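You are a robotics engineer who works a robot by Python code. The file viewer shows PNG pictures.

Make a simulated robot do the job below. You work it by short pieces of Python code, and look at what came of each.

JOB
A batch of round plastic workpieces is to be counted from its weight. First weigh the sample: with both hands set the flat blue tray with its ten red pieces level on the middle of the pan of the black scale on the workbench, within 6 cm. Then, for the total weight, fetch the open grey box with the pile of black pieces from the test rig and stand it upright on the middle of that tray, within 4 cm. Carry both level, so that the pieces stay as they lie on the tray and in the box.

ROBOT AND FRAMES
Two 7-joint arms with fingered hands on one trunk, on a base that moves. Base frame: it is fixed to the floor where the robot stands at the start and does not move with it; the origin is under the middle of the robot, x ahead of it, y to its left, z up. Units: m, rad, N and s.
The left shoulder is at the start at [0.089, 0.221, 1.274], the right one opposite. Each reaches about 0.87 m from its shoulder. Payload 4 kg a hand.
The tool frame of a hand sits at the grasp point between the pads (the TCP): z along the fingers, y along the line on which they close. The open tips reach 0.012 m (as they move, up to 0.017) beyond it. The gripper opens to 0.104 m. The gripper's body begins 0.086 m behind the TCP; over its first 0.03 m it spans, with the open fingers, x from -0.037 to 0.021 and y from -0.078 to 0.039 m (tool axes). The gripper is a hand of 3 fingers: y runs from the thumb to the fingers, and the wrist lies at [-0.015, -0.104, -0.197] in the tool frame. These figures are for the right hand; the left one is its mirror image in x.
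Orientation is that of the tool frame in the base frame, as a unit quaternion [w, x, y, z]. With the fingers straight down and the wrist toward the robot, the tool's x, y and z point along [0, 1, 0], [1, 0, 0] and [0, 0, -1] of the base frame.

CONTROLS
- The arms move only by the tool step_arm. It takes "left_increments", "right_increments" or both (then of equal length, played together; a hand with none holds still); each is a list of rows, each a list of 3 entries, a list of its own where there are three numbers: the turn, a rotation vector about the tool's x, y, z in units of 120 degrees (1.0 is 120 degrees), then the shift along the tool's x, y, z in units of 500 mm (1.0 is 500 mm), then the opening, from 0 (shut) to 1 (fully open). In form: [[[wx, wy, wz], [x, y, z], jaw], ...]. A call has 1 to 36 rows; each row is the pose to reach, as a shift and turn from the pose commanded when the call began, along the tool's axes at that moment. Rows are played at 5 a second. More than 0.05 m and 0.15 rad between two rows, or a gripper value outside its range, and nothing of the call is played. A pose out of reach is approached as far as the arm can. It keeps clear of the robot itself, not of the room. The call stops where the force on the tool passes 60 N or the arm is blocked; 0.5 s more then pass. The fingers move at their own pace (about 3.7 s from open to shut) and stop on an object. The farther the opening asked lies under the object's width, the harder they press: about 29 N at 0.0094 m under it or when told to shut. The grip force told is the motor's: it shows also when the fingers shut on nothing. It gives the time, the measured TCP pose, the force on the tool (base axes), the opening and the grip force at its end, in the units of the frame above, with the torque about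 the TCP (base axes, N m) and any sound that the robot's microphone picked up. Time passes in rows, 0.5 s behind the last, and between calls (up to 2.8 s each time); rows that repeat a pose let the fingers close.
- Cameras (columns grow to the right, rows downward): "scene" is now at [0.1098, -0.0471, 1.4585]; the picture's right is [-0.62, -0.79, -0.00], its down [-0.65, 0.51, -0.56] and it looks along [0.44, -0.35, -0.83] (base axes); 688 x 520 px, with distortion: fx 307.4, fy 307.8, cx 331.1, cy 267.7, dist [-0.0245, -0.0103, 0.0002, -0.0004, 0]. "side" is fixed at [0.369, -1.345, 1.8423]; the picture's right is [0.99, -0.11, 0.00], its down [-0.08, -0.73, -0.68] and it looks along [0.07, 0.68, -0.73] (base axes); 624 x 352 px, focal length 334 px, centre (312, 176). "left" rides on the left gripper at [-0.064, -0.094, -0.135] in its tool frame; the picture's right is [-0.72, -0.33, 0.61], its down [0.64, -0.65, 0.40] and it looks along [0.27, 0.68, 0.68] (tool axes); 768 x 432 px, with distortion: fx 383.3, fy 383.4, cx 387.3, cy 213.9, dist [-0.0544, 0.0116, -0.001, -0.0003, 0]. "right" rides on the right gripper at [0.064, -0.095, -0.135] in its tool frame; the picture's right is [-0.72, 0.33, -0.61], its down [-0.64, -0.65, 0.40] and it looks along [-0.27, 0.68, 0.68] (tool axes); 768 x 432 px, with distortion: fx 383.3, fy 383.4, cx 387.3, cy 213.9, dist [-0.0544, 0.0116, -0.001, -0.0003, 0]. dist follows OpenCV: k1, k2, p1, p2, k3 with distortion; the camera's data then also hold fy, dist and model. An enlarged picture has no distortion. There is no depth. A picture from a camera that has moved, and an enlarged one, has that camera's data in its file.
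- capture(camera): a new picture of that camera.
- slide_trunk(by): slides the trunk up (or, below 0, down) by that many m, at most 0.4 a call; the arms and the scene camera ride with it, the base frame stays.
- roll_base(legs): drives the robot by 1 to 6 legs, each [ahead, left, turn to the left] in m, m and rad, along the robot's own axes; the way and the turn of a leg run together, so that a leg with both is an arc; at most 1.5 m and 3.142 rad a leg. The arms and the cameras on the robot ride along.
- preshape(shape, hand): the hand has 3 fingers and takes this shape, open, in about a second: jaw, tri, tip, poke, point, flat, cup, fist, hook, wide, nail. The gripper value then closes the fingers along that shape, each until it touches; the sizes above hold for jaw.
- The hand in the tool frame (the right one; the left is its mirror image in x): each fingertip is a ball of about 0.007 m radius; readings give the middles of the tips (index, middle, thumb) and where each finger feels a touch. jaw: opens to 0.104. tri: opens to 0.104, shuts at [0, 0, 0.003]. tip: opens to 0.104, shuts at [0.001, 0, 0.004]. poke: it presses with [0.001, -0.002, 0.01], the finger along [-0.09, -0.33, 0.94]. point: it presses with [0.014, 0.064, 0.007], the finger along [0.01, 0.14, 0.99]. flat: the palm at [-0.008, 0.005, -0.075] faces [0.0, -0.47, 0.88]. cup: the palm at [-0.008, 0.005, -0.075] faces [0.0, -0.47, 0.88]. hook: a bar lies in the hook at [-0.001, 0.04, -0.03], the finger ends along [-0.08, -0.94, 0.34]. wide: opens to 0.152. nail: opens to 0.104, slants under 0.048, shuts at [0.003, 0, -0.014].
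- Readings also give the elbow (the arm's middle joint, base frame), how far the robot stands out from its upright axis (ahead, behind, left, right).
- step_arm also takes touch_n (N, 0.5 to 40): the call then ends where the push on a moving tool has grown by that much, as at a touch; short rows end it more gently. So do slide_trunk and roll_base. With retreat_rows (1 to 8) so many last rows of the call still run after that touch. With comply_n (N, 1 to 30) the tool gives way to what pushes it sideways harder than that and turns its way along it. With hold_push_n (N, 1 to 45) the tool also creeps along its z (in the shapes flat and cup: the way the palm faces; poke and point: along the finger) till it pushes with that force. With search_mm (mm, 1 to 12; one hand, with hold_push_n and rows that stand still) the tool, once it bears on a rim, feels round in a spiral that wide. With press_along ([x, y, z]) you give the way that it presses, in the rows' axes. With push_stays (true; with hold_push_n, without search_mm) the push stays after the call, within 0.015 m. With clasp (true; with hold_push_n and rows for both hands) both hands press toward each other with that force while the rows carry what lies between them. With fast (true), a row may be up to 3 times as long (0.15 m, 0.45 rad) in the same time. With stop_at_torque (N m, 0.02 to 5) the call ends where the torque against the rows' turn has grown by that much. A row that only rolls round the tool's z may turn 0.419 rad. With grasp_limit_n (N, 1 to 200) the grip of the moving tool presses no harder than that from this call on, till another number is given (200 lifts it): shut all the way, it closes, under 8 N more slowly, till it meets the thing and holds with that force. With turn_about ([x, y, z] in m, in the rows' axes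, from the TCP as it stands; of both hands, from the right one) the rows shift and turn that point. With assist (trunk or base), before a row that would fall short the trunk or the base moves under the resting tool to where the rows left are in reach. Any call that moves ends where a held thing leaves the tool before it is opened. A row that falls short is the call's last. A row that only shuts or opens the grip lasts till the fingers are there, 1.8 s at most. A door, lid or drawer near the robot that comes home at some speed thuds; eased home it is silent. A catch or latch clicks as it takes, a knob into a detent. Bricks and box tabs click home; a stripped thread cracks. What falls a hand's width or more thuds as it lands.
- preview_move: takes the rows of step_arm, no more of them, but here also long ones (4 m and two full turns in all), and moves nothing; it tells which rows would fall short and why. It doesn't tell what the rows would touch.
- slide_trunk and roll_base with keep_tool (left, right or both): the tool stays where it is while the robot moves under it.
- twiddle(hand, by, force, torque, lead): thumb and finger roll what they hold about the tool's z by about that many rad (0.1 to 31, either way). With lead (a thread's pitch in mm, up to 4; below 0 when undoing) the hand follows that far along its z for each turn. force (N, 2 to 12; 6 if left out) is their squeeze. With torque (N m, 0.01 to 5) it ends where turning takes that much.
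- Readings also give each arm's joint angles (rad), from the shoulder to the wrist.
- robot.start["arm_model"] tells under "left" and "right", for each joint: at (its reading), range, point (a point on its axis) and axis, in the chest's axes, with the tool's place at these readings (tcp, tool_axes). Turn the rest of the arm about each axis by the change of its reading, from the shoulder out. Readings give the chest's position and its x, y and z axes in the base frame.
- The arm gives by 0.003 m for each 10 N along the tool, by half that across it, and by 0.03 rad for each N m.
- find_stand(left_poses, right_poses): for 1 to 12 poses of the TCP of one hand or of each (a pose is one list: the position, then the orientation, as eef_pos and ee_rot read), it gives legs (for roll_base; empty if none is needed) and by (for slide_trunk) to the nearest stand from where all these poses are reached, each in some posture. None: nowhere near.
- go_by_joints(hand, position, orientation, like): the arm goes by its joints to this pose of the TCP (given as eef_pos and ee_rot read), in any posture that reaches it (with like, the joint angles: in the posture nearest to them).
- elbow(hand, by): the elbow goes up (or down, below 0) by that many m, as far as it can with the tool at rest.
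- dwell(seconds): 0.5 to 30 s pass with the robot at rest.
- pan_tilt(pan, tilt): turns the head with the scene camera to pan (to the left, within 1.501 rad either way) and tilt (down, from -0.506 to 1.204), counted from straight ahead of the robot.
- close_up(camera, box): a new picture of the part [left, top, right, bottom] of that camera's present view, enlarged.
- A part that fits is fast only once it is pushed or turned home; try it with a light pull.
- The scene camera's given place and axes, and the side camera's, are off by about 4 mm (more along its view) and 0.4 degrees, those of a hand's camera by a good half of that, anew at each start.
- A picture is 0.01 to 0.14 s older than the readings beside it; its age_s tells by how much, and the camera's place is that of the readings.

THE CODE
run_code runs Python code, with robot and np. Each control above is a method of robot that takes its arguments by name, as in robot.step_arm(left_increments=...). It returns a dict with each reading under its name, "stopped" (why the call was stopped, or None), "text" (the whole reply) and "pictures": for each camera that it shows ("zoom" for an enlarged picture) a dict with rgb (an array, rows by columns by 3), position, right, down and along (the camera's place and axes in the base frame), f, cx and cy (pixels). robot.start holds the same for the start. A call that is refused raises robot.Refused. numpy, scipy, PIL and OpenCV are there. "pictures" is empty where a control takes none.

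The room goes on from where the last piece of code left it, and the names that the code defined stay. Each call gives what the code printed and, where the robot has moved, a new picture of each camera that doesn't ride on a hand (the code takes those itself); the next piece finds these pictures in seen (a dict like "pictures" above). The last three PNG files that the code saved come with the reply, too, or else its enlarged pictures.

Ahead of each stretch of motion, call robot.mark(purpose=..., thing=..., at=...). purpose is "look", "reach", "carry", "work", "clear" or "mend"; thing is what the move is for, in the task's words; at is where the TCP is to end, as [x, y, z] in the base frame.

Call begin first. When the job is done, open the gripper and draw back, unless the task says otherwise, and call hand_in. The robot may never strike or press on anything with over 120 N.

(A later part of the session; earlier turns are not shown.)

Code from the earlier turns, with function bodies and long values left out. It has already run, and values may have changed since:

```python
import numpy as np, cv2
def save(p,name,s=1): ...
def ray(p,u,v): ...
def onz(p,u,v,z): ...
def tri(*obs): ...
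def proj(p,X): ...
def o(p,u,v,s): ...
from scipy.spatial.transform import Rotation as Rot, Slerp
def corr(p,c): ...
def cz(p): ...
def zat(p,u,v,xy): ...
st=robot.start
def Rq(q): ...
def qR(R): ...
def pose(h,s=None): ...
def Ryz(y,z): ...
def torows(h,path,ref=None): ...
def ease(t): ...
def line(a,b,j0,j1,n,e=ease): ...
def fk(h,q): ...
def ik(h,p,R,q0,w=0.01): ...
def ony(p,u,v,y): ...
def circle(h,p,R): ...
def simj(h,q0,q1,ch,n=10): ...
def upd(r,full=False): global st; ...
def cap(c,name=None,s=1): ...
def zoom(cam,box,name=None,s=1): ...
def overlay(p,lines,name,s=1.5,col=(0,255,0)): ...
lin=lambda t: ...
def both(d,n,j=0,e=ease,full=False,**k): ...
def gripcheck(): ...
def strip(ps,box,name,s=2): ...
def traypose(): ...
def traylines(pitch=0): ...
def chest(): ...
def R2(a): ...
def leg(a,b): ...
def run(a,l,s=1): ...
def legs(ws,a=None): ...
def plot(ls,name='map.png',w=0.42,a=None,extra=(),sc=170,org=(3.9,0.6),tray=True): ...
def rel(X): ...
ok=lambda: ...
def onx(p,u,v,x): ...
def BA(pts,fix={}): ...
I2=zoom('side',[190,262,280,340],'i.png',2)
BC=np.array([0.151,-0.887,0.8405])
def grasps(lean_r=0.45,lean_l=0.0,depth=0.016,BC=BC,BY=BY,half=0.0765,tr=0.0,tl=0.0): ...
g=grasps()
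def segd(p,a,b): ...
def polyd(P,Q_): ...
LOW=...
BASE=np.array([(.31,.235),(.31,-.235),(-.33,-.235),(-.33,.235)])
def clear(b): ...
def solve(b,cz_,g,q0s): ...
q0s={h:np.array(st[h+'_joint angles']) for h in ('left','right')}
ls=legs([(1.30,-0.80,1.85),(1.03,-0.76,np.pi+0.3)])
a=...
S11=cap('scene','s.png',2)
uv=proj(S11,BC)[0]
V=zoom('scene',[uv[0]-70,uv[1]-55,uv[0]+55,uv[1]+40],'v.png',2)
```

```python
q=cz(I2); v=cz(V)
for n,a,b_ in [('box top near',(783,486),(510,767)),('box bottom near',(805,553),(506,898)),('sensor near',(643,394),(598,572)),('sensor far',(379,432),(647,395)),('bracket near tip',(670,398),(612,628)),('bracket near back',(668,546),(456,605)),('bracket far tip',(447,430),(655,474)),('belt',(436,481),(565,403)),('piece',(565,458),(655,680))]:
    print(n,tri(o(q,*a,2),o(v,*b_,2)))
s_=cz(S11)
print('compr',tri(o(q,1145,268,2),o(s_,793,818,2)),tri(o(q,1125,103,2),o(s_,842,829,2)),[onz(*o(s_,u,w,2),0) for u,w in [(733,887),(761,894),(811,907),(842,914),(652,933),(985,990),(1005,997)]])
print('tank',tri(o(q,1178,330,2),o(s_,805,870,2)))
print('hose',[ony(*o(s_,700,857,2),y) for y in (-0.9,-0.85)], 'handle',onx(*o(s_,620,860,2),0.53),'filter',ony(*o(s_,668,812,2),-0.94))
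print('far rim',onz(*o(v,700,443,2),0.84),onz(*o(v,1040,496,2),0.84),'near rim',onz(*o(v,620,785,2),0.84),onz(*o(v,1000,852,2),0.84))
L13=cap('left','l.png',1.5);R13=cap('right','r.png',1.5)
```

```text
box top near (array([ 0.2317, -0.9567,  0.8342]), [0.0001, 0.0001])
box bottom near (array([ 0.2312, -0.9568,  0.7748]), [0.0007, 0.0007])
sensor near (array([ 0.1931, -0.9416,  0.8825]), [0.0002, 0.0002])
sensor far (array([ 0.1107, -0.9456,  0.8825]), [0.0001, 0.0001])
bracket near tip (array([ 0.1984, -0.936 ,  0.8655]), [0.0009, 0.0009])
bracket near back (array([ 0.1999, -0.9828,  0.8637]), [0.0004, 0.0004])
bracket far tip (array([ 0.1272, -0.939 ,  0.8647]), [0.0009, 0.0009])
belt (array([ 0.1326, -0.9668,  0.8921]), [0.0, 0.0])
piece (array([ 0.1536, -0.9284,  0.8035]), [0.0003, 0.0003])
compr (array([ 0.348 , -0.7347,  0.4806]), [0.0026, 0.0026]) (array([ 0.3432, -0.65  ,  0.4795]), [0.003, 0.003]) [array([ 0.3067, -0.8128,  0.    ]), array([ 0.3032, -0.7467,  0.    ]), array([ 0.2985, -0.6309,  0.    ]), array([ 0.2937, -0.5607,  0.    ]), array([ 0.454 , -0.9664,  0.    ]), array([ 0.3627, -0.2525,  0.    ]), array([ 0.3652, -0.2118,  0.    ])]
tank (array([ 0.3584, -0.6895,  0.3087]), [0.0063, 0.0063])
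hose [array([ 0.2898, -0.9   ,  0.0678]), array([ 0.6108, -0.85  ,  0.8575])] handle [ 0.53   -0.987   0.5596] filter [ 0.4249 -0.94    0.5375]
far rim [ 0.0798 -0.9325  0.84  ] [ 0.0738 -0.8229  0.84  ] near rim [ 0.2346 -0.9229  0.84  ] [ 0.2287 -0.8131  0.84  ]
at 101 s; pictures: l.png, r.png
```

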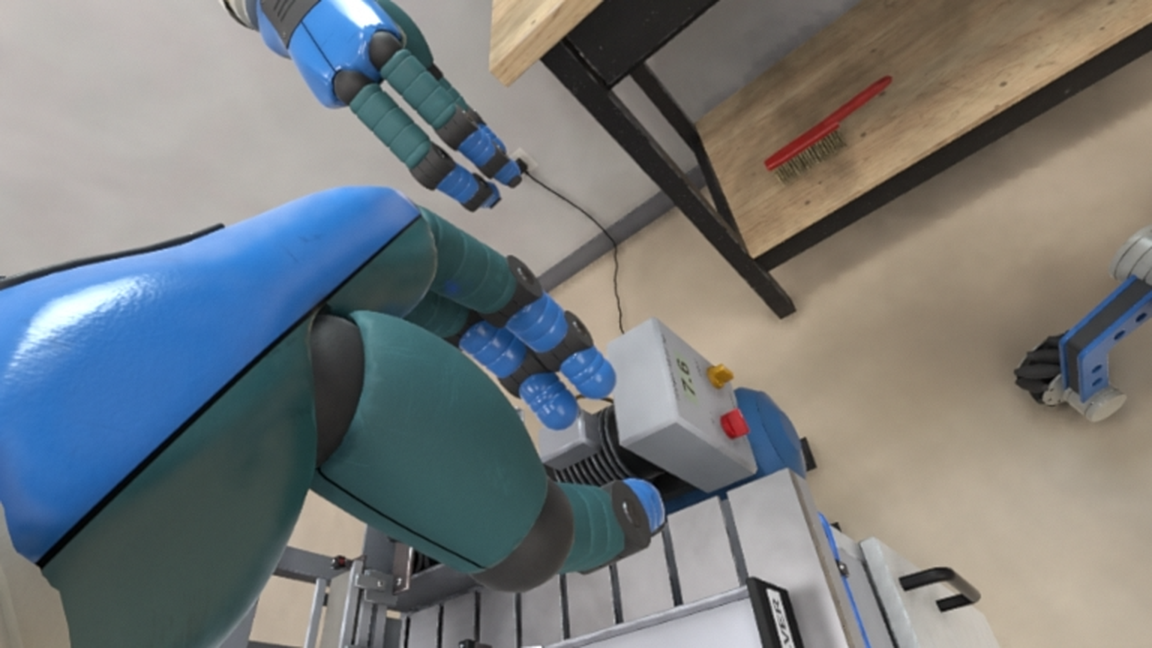

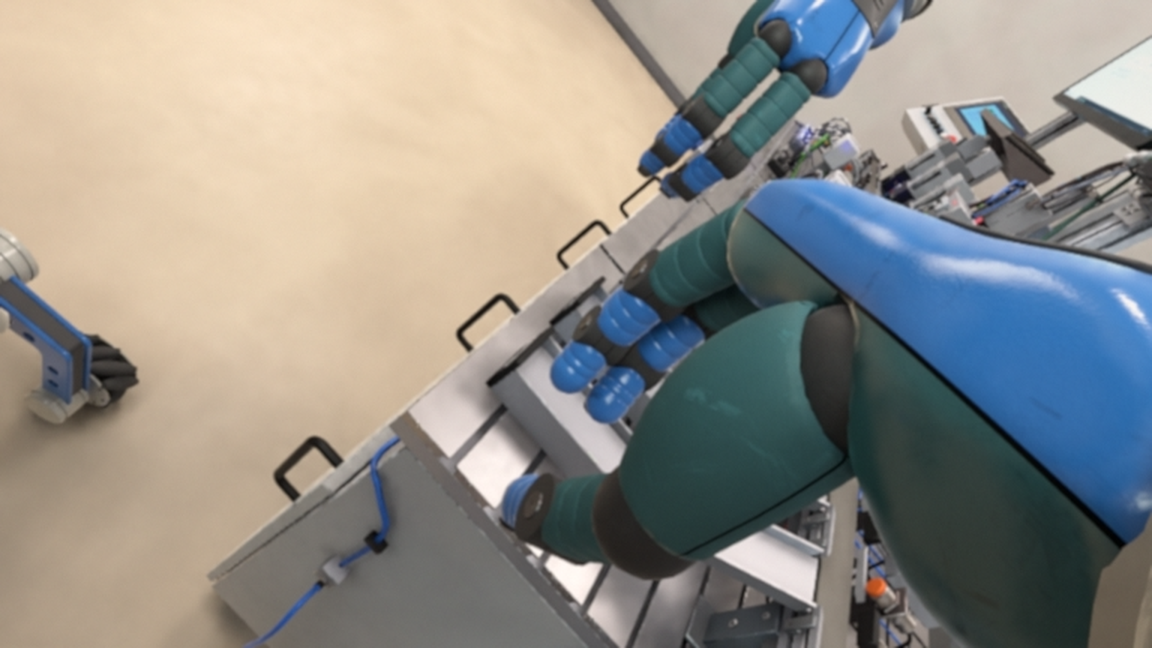

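```python
BC=np.array([0.1497,-0.885,0.835]); BY=0.046
def G_(dz=0,dy=0,**k):
    g=grasps(lean_r=0.4,lean_l=0.0,depth=0.013,BC=BC+[0,dy,dz],BY=BY,half=0.0775,tr=0.17,tl=-0.17); return g
def caps(h,p,R,P):
    s=1 if h=='right' else -1; T=lambda x,y,z:p+R.apply([s*x,y,z])
    return {'upper':(P[1],P[3],0.055),'fore':(P[3],P[5],0.045),'wrist':(P[5],P[5],0.06),'flange':(T(-0.015,-0.104,-0.197),T(-0.015,-0.055,-0.135),0.04),'palm':(T(-0.01,-0.05,-0.125),T(-0.005,0.018,-0.085),0.03),
      'cam':(T(0.068,-0.105,-0.145),T(0.068,-0.105,-0.145),0.024),'fing':(T(-0.003,0.025,-0.07),T(-0.003,0.035,-0.025),0.022),'thumb':(T(0,-0.045,-0.08),T(0,-0.02,0),0.016)}
def capd(a,b):
    A=np.linspace(a[0],a[1],15);B_=np.linspace(b[0],b[1],15); return np.linalg.norm(A[:,None]-B_[None],axis=2).min()-a[2]-b[2]
def selfclear(g,s):
    cl=caps('left',*g['left'],s['left'][2]);cr=caps('right',*g['right'],s['right'][2])
    return sorted((round(float(capd(cl[a],cr[b])),3),a,b) for a in cl for b in cr)[:3]
LOW[0]=[(0.365,-0.62),(0.31,-0.555),(-0.05,-0.56),(-0.05,-0.82),(0.32,-0.82),(0.365,-0.76)]
g=G_()
q0={'left':np.array([0.65,0.1,-0.6,1.1,0.3,-1.1,0.1]),'right':np.array([0.6,0.3,0.1,1.2,0.4,-1.0,0.4])}
for b_ in [(0.81,-0.69,np.pi+0.6),(0.81,-0.70,np.pi+0.7),(0.81,-0.70,np.pi+0.8)]:
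  for zc in (1.22,1.26):
    b_=np.array(b_); print(b_,zc,[float(c) for c in clear(b_)])
    s=solve(b_,zc,g,q0)
    for h in s: print('   ',h,s[h][0].round(2),round(s[h][1],4),'elbow',s[h][2][3].round(3),'wrist',s[h][2][5].round(3))
    print('   ',selfclear(g,s))
```

```text
[ 0.81   -0.69    3.7416] 1.22 [0.056, 0.088, 0.076]
    left [ 0.62 -0.13 -0.65  1.23  0.04 -0.96  0.36] 0.0003 elbow [ 0.676 -0.961  0.973] wrist [ 0.364 -0.891  0.999]
    right [ 0.62  0.26  0.11  1.09  0.28 -1.12  0.61] 0.0002 elbow [ 0.41  -0.621  0.991] wrist [ 0.137 -0.789  1.011]
    [(0.06, 'palm', 'cam'), (0.064, 'fing', 'thumb'), (0.07, 'cam', 'fore')]
[ 0.81   -0.69    3.7416] 1.26 [0.056, 0.088, 0.076]
    left [ 0.6  -0.14 -0.66  1.12  0.01 -0.85  0.36] 0.0004 elbow [ 0.679 -0.954  1.01 ] wrist [ 0.364 -0.891  0.999]
    right [ 0.62  0.24  0.1   0.97  0.29 -1.    0.58] 0.0002 elbow [ 0.413 -0.624  1.03 ] wrist [ 0.137 -0.789  1.011]
    [(0.06, 'palm', 'cam'), (0.064, 'fing', 'thumb'), (0.073, 'fing', 'cam')]
[ 0.81   -0.7     3.8416] 1.22 [0.057, 0.09, 0.073]
    left [ 0.68 -0.23 -0.7   1.1   0.04 -0.91  0.35] 0.0003 elbow [ 0.679 -0.956  0.989] wrist [ 0.364 -0.891  0.999]
    right [ 0.5   0.33  0.19  1.23  0.32 -1.17  0.61] 0.0002 elbow [ 0.41  -0.624  0.974] wrist [ 0.137 -0.789  1.011]
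    [(0.06, 'palm', 'cam'), (0.064, 'fing', 'thumb'), (0.065, 'cam', 'fore')]
[ 0.81   -0.7     3.8416] 1.26 [0.057, 0.09, 0.073]
    left [ 0.66 -0.26 -0.7   0.97  0.02 -0.79  0.35] 0.0005 elbow [ 0.679 -0.948  1.027] wrist [ 0.364 -0.891  0.999]
    right [ 0.49  0.31  0.18  1.12  0.32 -1.06  0.58] 0.0001 elbow [ 0.415 -0.626  1.011] wrist [ 0.137 -0.789  1.011]
    [(0.06, 'palm', 'cam'), (0.064, 'fing', 'thumb'), (0.072, 'cam', 'fore')]
[ 0.81   -0.7     3.9416] 1.22 [0.06, 0.093, 0.063]
    left [ 0.74 -0.34 -0.73  0.95  0.07 -0.85  0.32] 0.0005 elbow [ 0.681 -0.943  1.007] wrist [ 0.364 -0.891  0.999]
    right [ 0.4   0.38  0.28  1.33  0.34 -1.2   0.61] 0.0002 elbow [ 0.41  -0.625  0.964] wrist [ 0.137 -0.789  1.011]
    [(0.06, 'palm', 'cam'), (0.063, 'cam', 'fore'), (0.064, 'fing', 'thumb')]
[ 0.81   -0.7     3.9416] 1.26 [0.06, 0.093, 0.063]
    left [ 0.74 -0.37 -0.72  0.8   0.05 -0.71  0.32] 0.0007 elbow [ 0.679 -0.935  1.049] wrist [ 0.364 -0.891  0.999]
    right [ 0.39  0.37  0.27  1.22  0.34 -1.09  0.59] 0.0002 elbow [ 0.414 -0.627  1.001] wrist [ 0.137 -0.789  1.011]
    [(0.06, 'palm', 'cam'), (0.064, 'fing', 'thumb'), (0.069, 'cam', 'fore')]
at 101 s; pictures: none, as the robot has not moved
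```

```python
a=np.array(st['robot x, y, heading'])
ls=legs([(0.812,-0.692,-np.pi+0.57)]); print(ls,[min(clear(run(a,ls[0],s))) for s in np.linspace(0,1,6)])
r=upd(robot.roll_base(legs=ls))
g=G_(dz=0.135)
pl=line(pose('left'),g['left'],0.3,0.24,24); pr=line(pose('right'),g['right'],0.3,0.24,24)
print(np.linalg.norm((pose('right')[1].inv()*g['right'][1]).as_rotvec()),(g['right'][1]*pose('right')[1].inv()).as_rotvec())
print(robot.preview_move(left_increments=torows('left',pl),right_increments=torows('right',pr))['text'])
def simpath(pl,pr,step=3):
    b_=np.array(st['robot x, y, heading']); qq={h:np.array(st[h+'_joint angles']) for h in ('left','right')}
    for i,(l,r_) in enumerate(zip(pl,pr)):
        gg={'left':l[:2],'right':r_[:2]}; s=solve(b_,st['chest position'][2],gg,qq); qq={h:s[h][0] for h in s}
        if i%step==step-1: print(i,qq['left'].round(2),s['left'][2][3].round(2),qq['right'].round(2),s['right'][2][3].round(2),round(s['left'][1]+s['right'][1],4),selfclear(gg,s)[0])
simpath(pl,pr)
```

```text
[[0.1726100111211513, -0.15473045735171076, 0.2794073464102067]] [np.float64(0.221), np.float64(0.187), np.float64(0.155), np.float64(0.128), np.float64(0.104), np.float64(0.059)]
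t 103.3 stopped: None base [0.813, -0.6937, -2.57] out [0.64, 0.343, 0.366, 0.363] chest [0.807, -0.6932, 1.3366]
  left [0.3859, -1.0935, 1.0186] [-0.011, -0.28, 0.959, 0.048] F [0.2, 0.0, 0.0] T [-0.01, -0.04, 0.01] gap 0.0313 0.1 elbow [0.731, -1.1008, 1.1047]
  right [0.2742, -0.9176, 1.0163] [0.048, 0.96, 0.276, 0.013] F [0.5, -0.6, 0.5] T [0.0, 0.05, 0.0] gap 0.0307 0.1 elbow [0.412, -0.5994, 1.107]
2.0652193606113296 [ 0.06   -0.568  -1.9847]
every row is in reach
left fingertips at the last pose, as now bent (base frame): [[0.206, -0.877, 0.956], [0.207, -0.894, 0.956], [0.251, -0.881, 0.949]]
right fingertips at the last pose, as now bent (base frame): [[0.052, -0.899, 0.953], [0.051, -0.884, 0.947], [0.096, -0.888, 0.959]]
2 [ 0.62  0.29 -0.13  1.41  1.1  -1.66 -1.08] [ 0.73 -1.1   1.11] [ 0.6   0.31 -0.11  1.4   1.11 -1.65 -1.07] [ 0.41 -0.6   1.11] 0.0 (0.096, 'fing', 'fing')
5 [ 0.59  0.24 -0.15  1.45  1.02 -1.57 -0.97] [ 0.73 -1.08  1.1 ] [ 0.58  0.31 -0.05  1.38  1.06 -1.57 -0.93] [ 0.42 -0.6   1.1 ] 0.0001 (0.088, 'fing', 'fing')
8 [ 0.55  0.16 -0.2   1.51  0.86 -1.45 -0.79] [ 0.72 -1.05  1.08] [ 0.56  0.29  0.01  1.36  0.96 -1.46 -0.7 ] [ 0.42 -0.59  1.1 ] 0.0001 (0.085, 'fing', 'fing')
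11 [ 0.51  0.04 -0.26  1.53  0.63 -1.32 -0.58] [ 0.72 -1.01  1.07] [ 0.54  0.27  0.08  1.34  0.8  -1.34 -0.4 ] [ 0.43 -0.6   1.09] 0.0001 (0.092, 'fing', 'fing')
14 [ 0.48 -0.08 -0.32  1.49  0.37 -1.19 -0.35] [ 0.71 -0.97  1.07] [ 0.56  0.23  0.13  1.29  0.59 -1.25 -0.07] [ 0.43 -0.61  1.09] 0.0002 (0.078, 'fing', 'thumb')
17 [ 0.48 -0.2  -0.36  1.41  0.12 -1.1  -0.14] [ 0.7  -0.93  1.07] [ 0.6   0.2   0.18  1.21  0.38 -1.2   0.24] [ 0.43 -0.62  1.1 ] 0.0001 (0.057, 'palm', 'cam')
20 [ 0.49 -0.29 -0.37  1.32 -0.06 -1.03  0.02] [ 0.68 -0.91  1.08] [ 0.65  0.18  0.21  1.13  0.24 -1.18  0.45] [ 0.42 -0.63  1.11] 0.0001 (0.056, 'palm', 'cam')
23 [ 0.49 -0.32 -0.37  1.29 -0.13 -1.01  0.08] [ 0.68 -0.9   1.08] [ 0.67  0.17  0.22  1.1   0.2  -1.17  0.53] [ 0.42 -0.64  1.11] 0.0 (0.056, 'cam', 'fore')
at 103 s; pictures: scene, side
```

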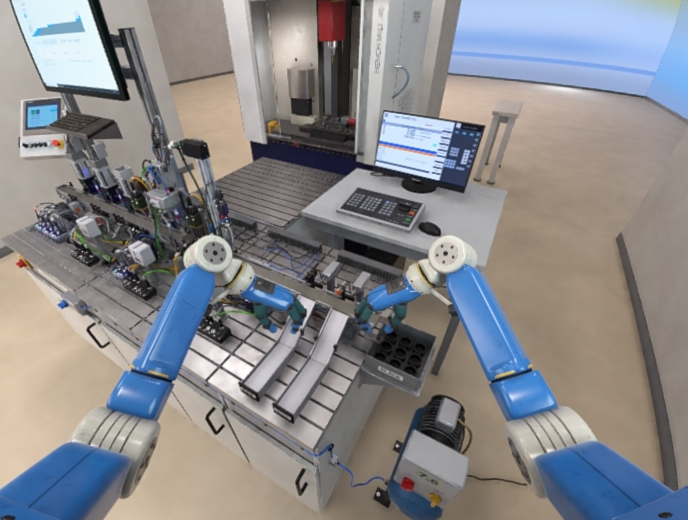

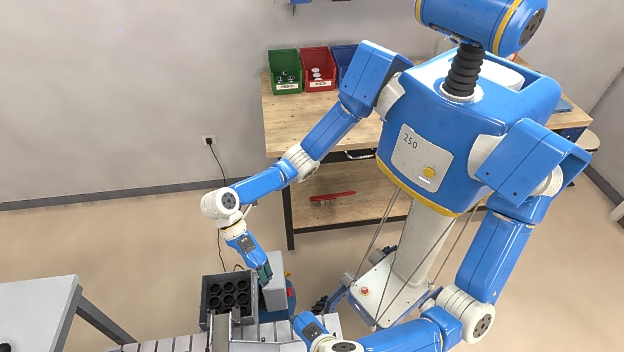

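```python
S12=cap('scene'); uv=proj(S12,BC)[0]
V2=zoom('scene',[uv[0]-62,uv[1]-40,uv[0]+54,uv[1]+47],'v0.png',2)
def boxlines(c=None,yaw_=None,R=None):
    c=BC if c is None else np.array(c); R=R or Rot.from_rotvec([0,0,BY if yaw_ is None else yaw_]); ls=[]
    for dz in (0,-0.06):
        K_=[c+R.apply([sx*0.079,sy*0.076,dz]) for sx,sy in [(1,1),(1,-1),(-1,-1),(-1,1)]]
        ls+=[(K_[i],K_[(i+1)%4]) for i in range(4)]
    return ls
overlay(V2,boxlines(),'v.png',2)
```

```text
at 103 s; pictures: v0.png, v.png
```

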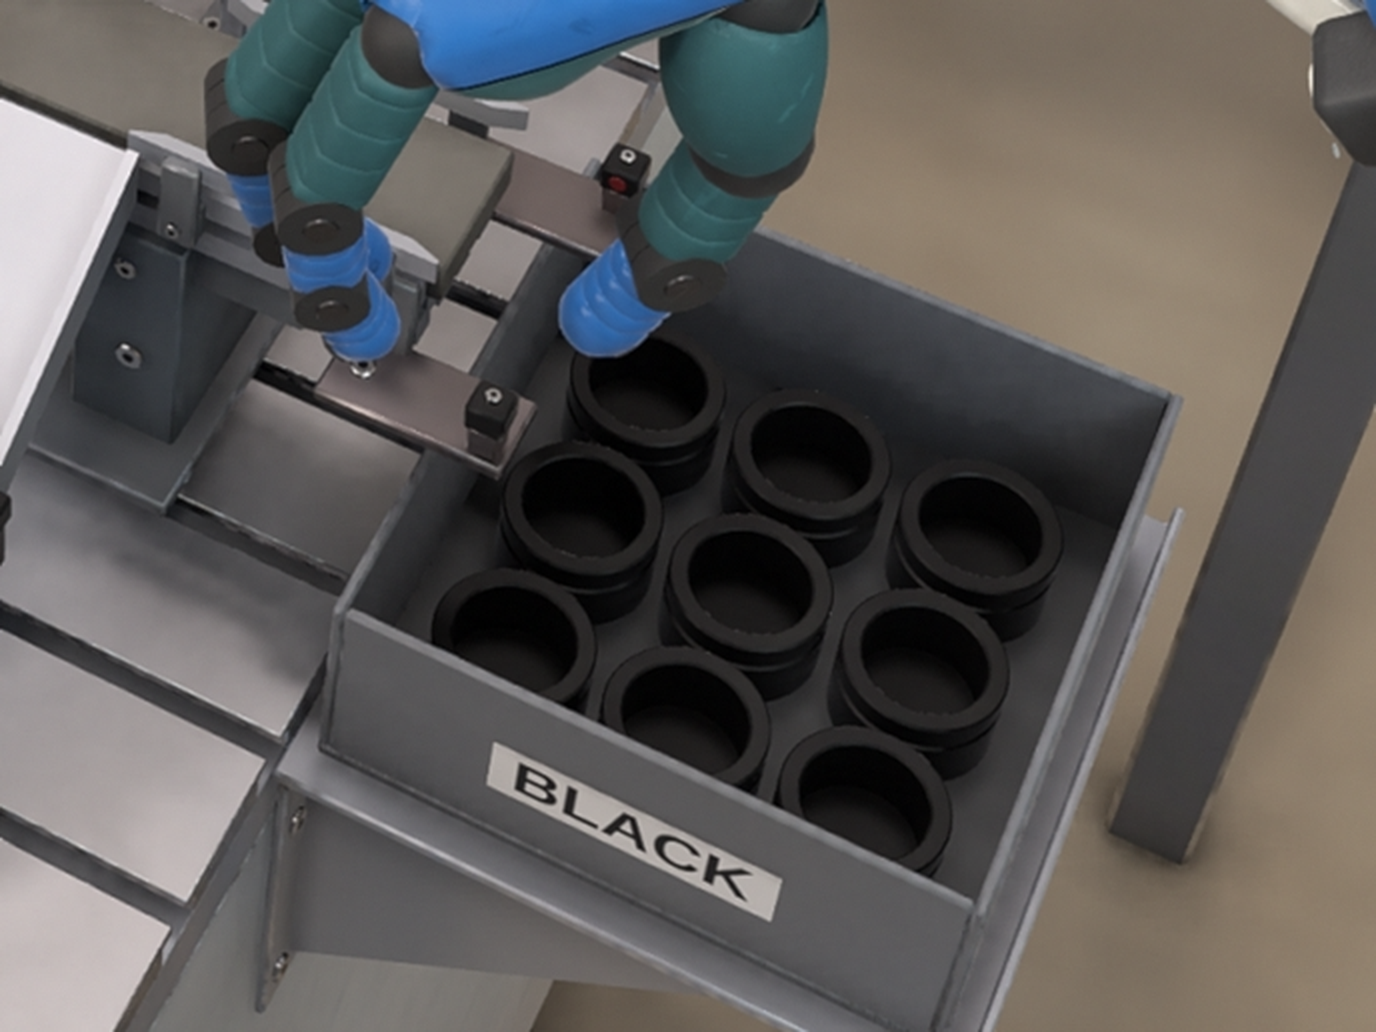

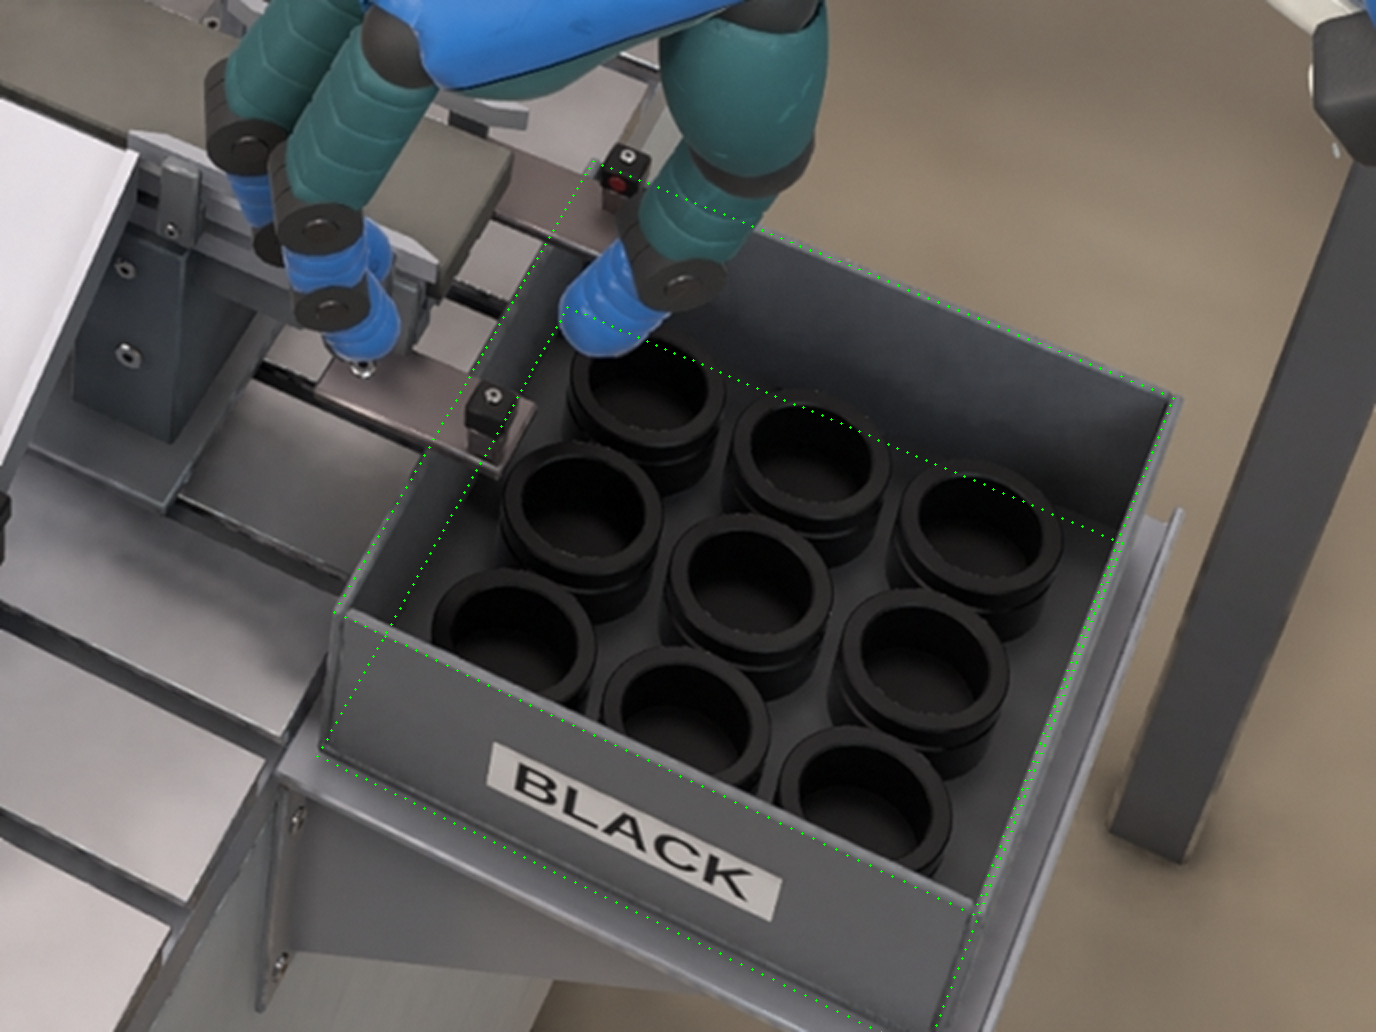

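```python
Rb=Rot.from_rotvec([0,0,BY]); bx=lambda X:Rb.inv().apply(np.array(X)-[BC[0],BC[1],0])
for z in (0.775,0.78,0.785,0.79):
    print(z,bx(onz(*o(cz(V2),1181,511,2),z)),bx(onz(*o(cz(V2),985,1025,2),z)),bx(onz(*o(cz(I2),815,105,2),z)))
W1=zoom('side',[235,262,275,290],'w1.png',1.5)
W2=zoom('scene',[385,360,445,405],'w2.png',1.5)
W3=zoom('scene',[335,305,405,358],'w3.png',1.5)
```

```text
0.775 [-0.0963  0.0865  0.775 ] [0.0654 0.0857 0.775 ] [0.0873 0.0892 0.775 ]
0.78 [-0.0922  0.0865  0.78  ] [0.0685 0.0857 0.78  ] [0.0878 0.0866 0.78  ]
0.785 [-0.0881  0.0865  0.785 ] [0.0716 0.0857 0.785 ] [0.0883 0.084  0.785 ]
0.79 [-0.084   0.0866  0.79  ] [0.0747 0.0858 0.79  ] [0.0889 0.0814 0.79  ]
at 103 s; pictures: w1.png, w2.png, w3.png
```

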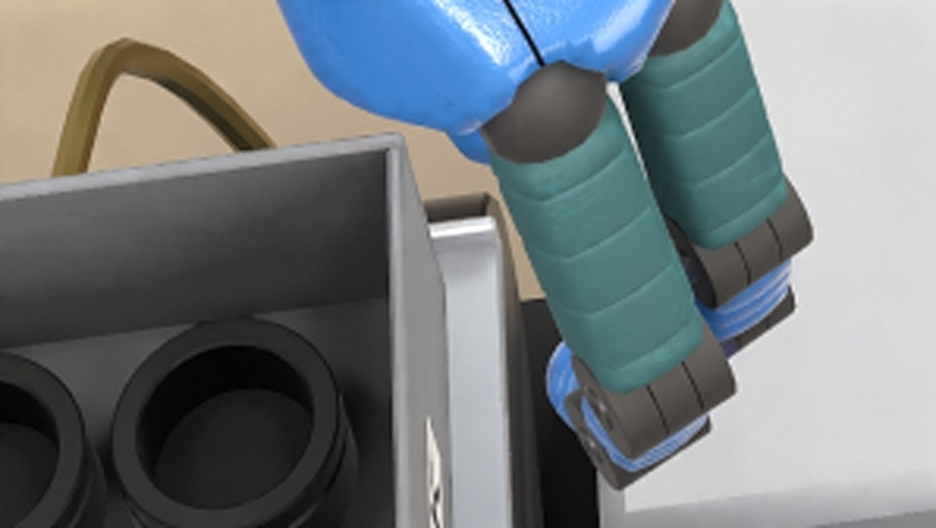

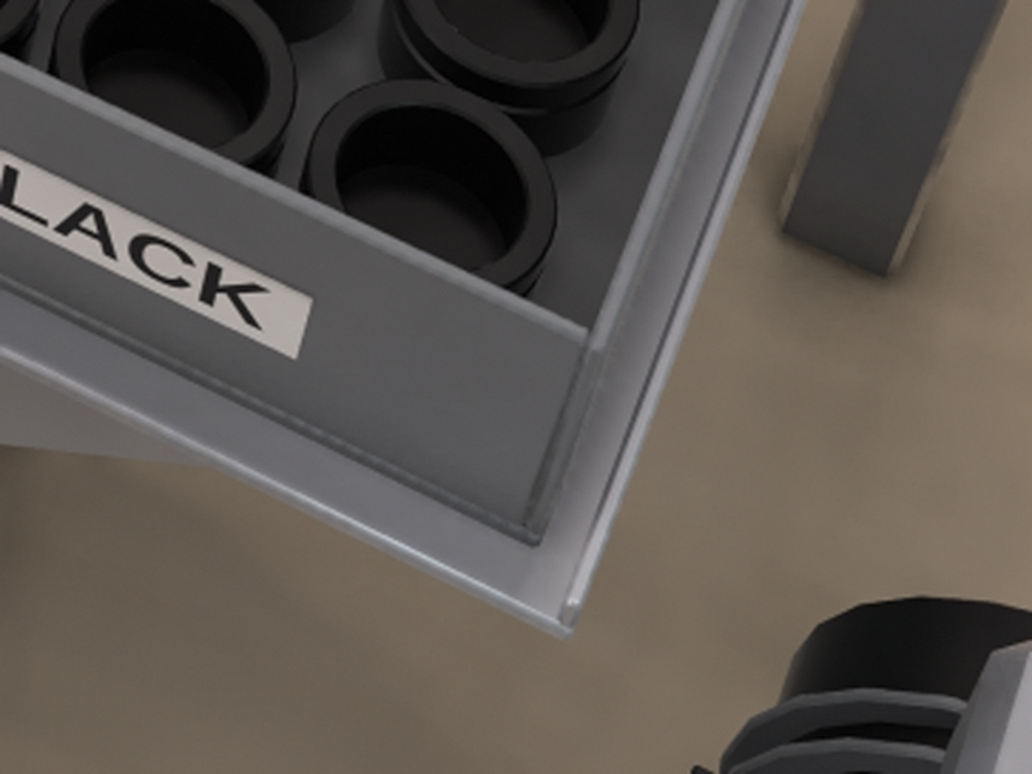

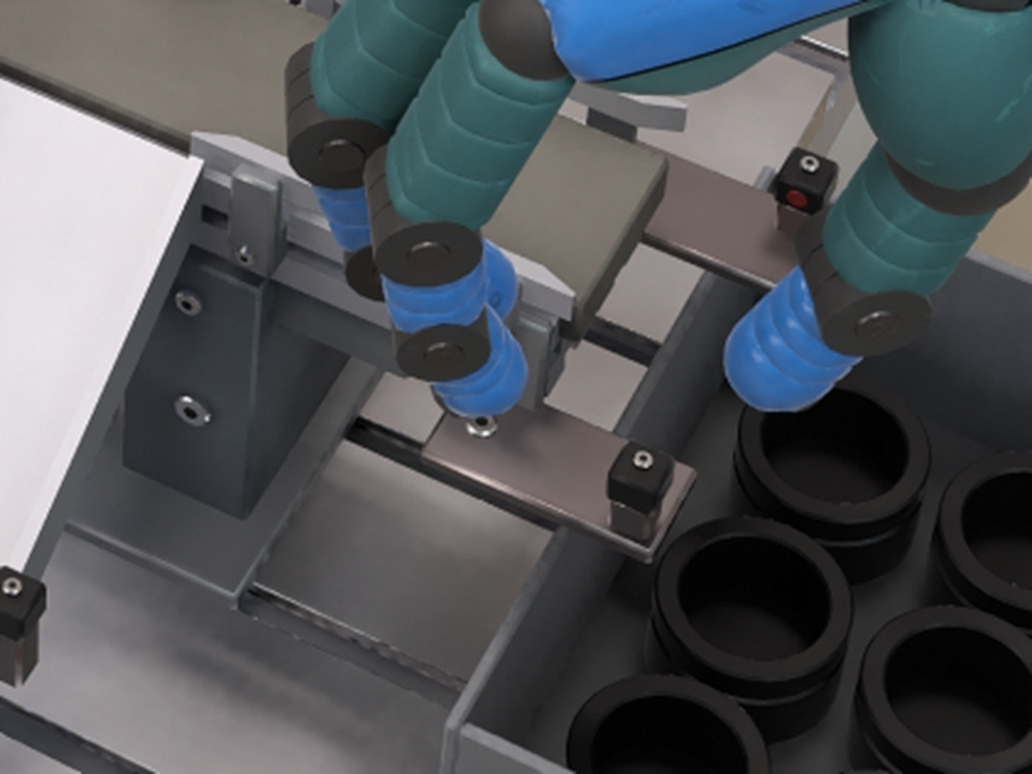

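```python
robot.mark(purpose='reach',thing='open grey box',at=G_()['left'][0].tolist())
r=upd(robot.step_arm(left_increments=torows('left',pl),right_increments=torows('right',pr)))
err=[(np.linalg.norm(pose(h)[0]-g[h][0]),(pose(h)[1].inv()*g[h][1]).magnitude()) for h in g]; print(err,st['left_joint angles'],st['right_joint angles'])
if not r['stopped'] and max(e[0] for e in err)<0.006:
    r=upd(robot.slide_trunk(by=-0.10))
L14=cap('left');R14=cap('right'); overlay(L14,boxlines(),'l.png');overlay(R14,boxlines(),'r.png')
z_=zoom('side',[170,215,360,352],'z.png',2)
```

```text
t 109.4 stopped: None base [0.8132, -0.6939, -2.57] out [0.778, 0.343, 0.301, 0.323] chest [0.8066, -0.693, 1.3365]
  left [0.2291, -0.8812, 0.9553] [0.061, 0.72, -0.689, -0.057] F [0.5, 1.4, -1.2] T [0.0, -0.01, 0.0] gap 0.0255 0.1 elbow [0.6638, -1.0081, 1.0986]
  right [0.0732, -0.8899, 0.9562] [0.078, 0.719, -0.662, 0.199] F [-0.5, 0.0, -0.4] T [-0.03, 0.0, -0.01] gap 0.0256 0.1 elbow [0.412, -0.6283, 1.1061]
[(np.float64(0.002621843683287828), 0.003925979153365728), (np.float64(0.0018078558639293525), 0.004865319612502928)] [0.696, 0.031, -0.803, 1.356, 0.138, -1.035, 0.546] [0.646, 0.204, 0.138, 1.148, 0.23, -1.187, 0.593]
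t 111.2 stopped: None base [0.8131, -0.6939, -2.57] out [0.778, 0.343, 0.301, 0.323] chest [0.8077, -0.6928, 1.236]
  left [0.2295, -0.8816, 0.8574] [0.061, 0.72, -0.689, -0.057] F [-0.4, -0.2, 0.6] T [0.02, -0.02, -0.02] gap 0.0255 0.0 elbow [0.6651, -1.0081, 1.0003]
  right [0.0734, -0.889, 0.8592] [0.076, 0.718, -0.662, 0.201] F [-0.2, -0.4, -0.6] T [0.0, 0.01, -0.04] gap 0.0256 0.0 elbow [0.4155, -0.6303, 1.0108]
at 111 s; pictures: scene, side, l.png, r.png, z.png
```

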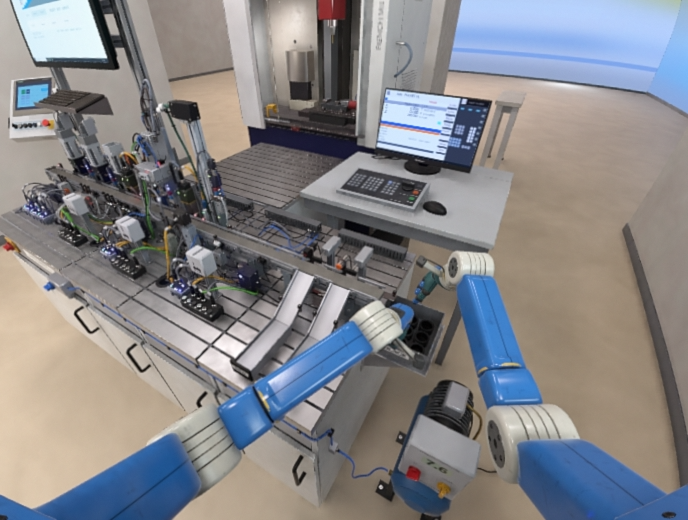

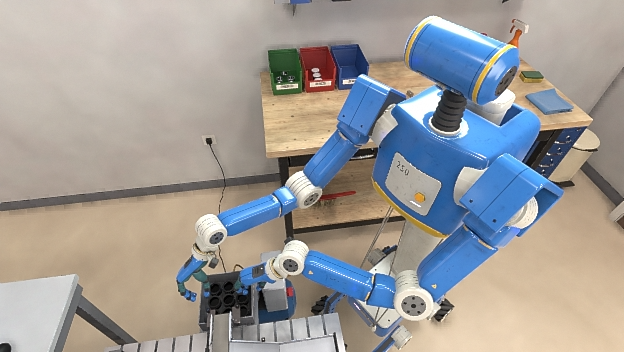

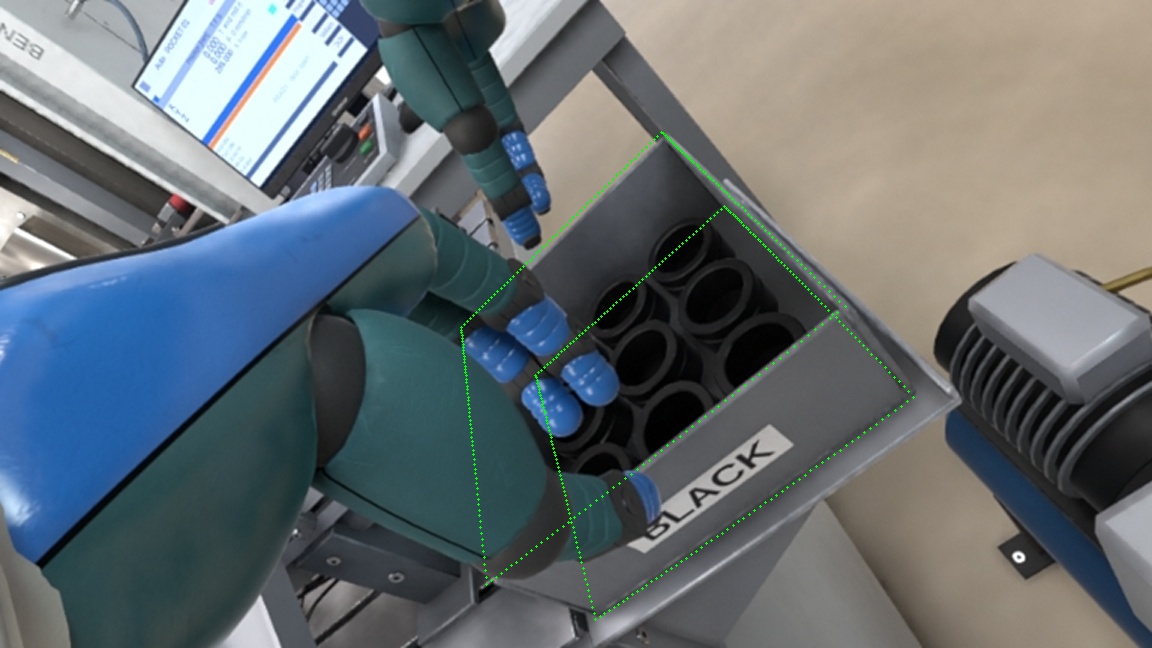

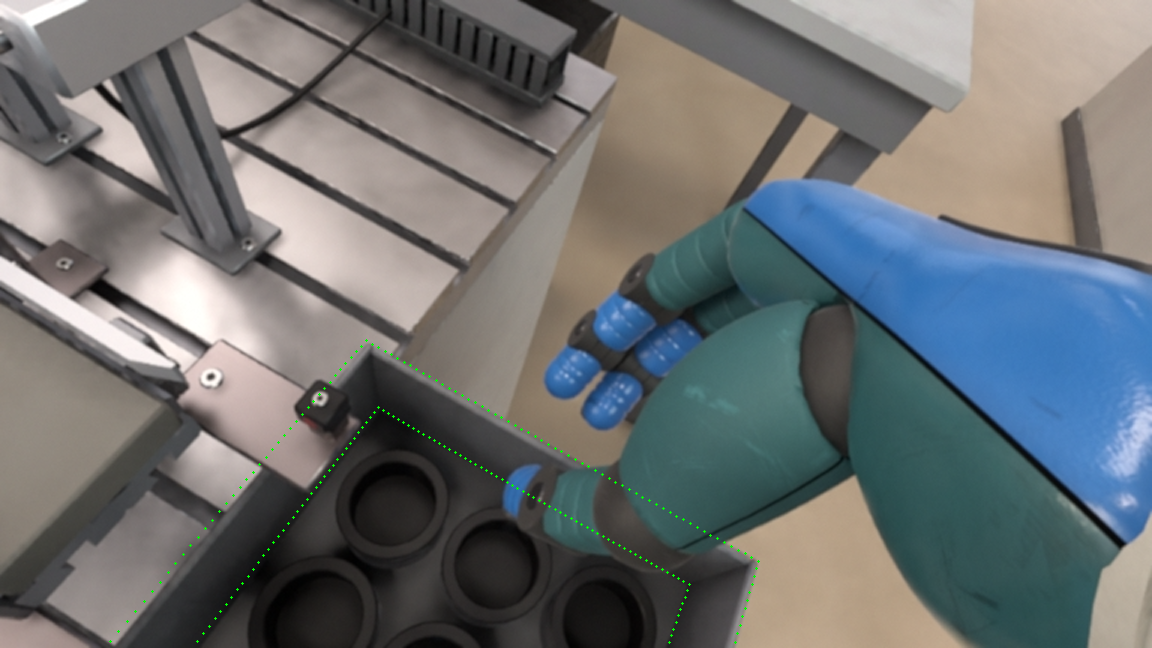

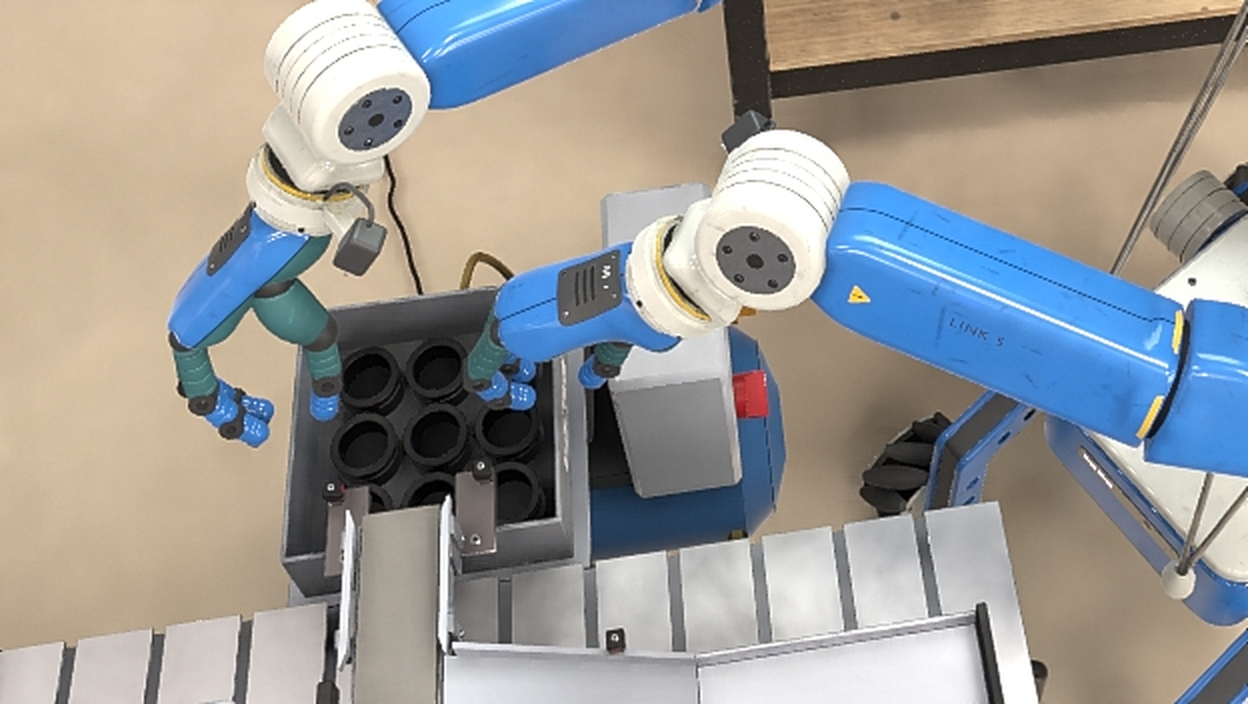

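```python
g=G_(); g['right']=(g['right'][0]+[0.0005,0.001,-0.001],g['right'][1]); g['left']=(g['left'][0]+[0.0003,0,0],g['left'][1])
def down(h):
    return line(pose(h),g[h],0.24,0.2,6)+[(g[h][0],g[h][1],j) for j in (0.14,0.08,0.03,0,0,0)]
r=upd(robot.step_arm(left_increments=torows('left',down('left')),right_increments=torows('right',down('right'))))
print(st['left_fingertips'],st['right_fingertips'])
L15=cap('left');R15=cap('right'); overlay(L15,boxlines(),'l.png');overlay(R15,boxlines(),'r.png')
z_=zoom('side',[180,255,300,340],'z.png',2)
```

```text
t 115.0 stopped: None base [0.8131, -0.6939, -2.57] out [0.771, 0.343, 0.301, 0.326] chest [0.808, -0.6925, 1.2349]
  left [0.2272, -0.882, 0.8205] [0.061, 0.72, -0.688, -0.061] F [2.5, 0.4, -0.5] T [0.04, 0.01, 0.01] gap 0.0054 28.8 elbow [0.6694, -0.9991, 0.9929]
  right [0.0709, -0.8876, 0.8203] [0.078, 0.718, -0.662, 0.199] F [-3.6, 1.0, 0.0] T [-0.01, 0.1, -0.07] gap 0.0066 29.5 elbow [0.4172, -0.6216, 1.0053]
  * left_mean force: [2.08, 0.42, 0.08]
  * left_touch: [[-0.0039, 0.0022, 0.0023], [0.0111, 0.0022, 0.0012], [-0.0005, -0.0012, 0.0016]]
  * right_mean force: [-1.9, -0.58, -0.19]
  * right_touch: [[0.0058, 0.0051, 0.0034], [-0.0113, 0.0049, 0.0029], [0.0009, 0.0009, -0.0004]]
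[[-0.0037, 0.0051, 0.0015], [0.0104, 0.0068, 0.0027], [0.0002, -0.0059, -0.0001]] [[0.0062, 0.0072, 0.0032], [-0.0113, 0.0095, 0.0015], [0.001, -0.0032, -0.0007]]
at 115 s; pictures: scene, side, l.png, r.png, z.png
```

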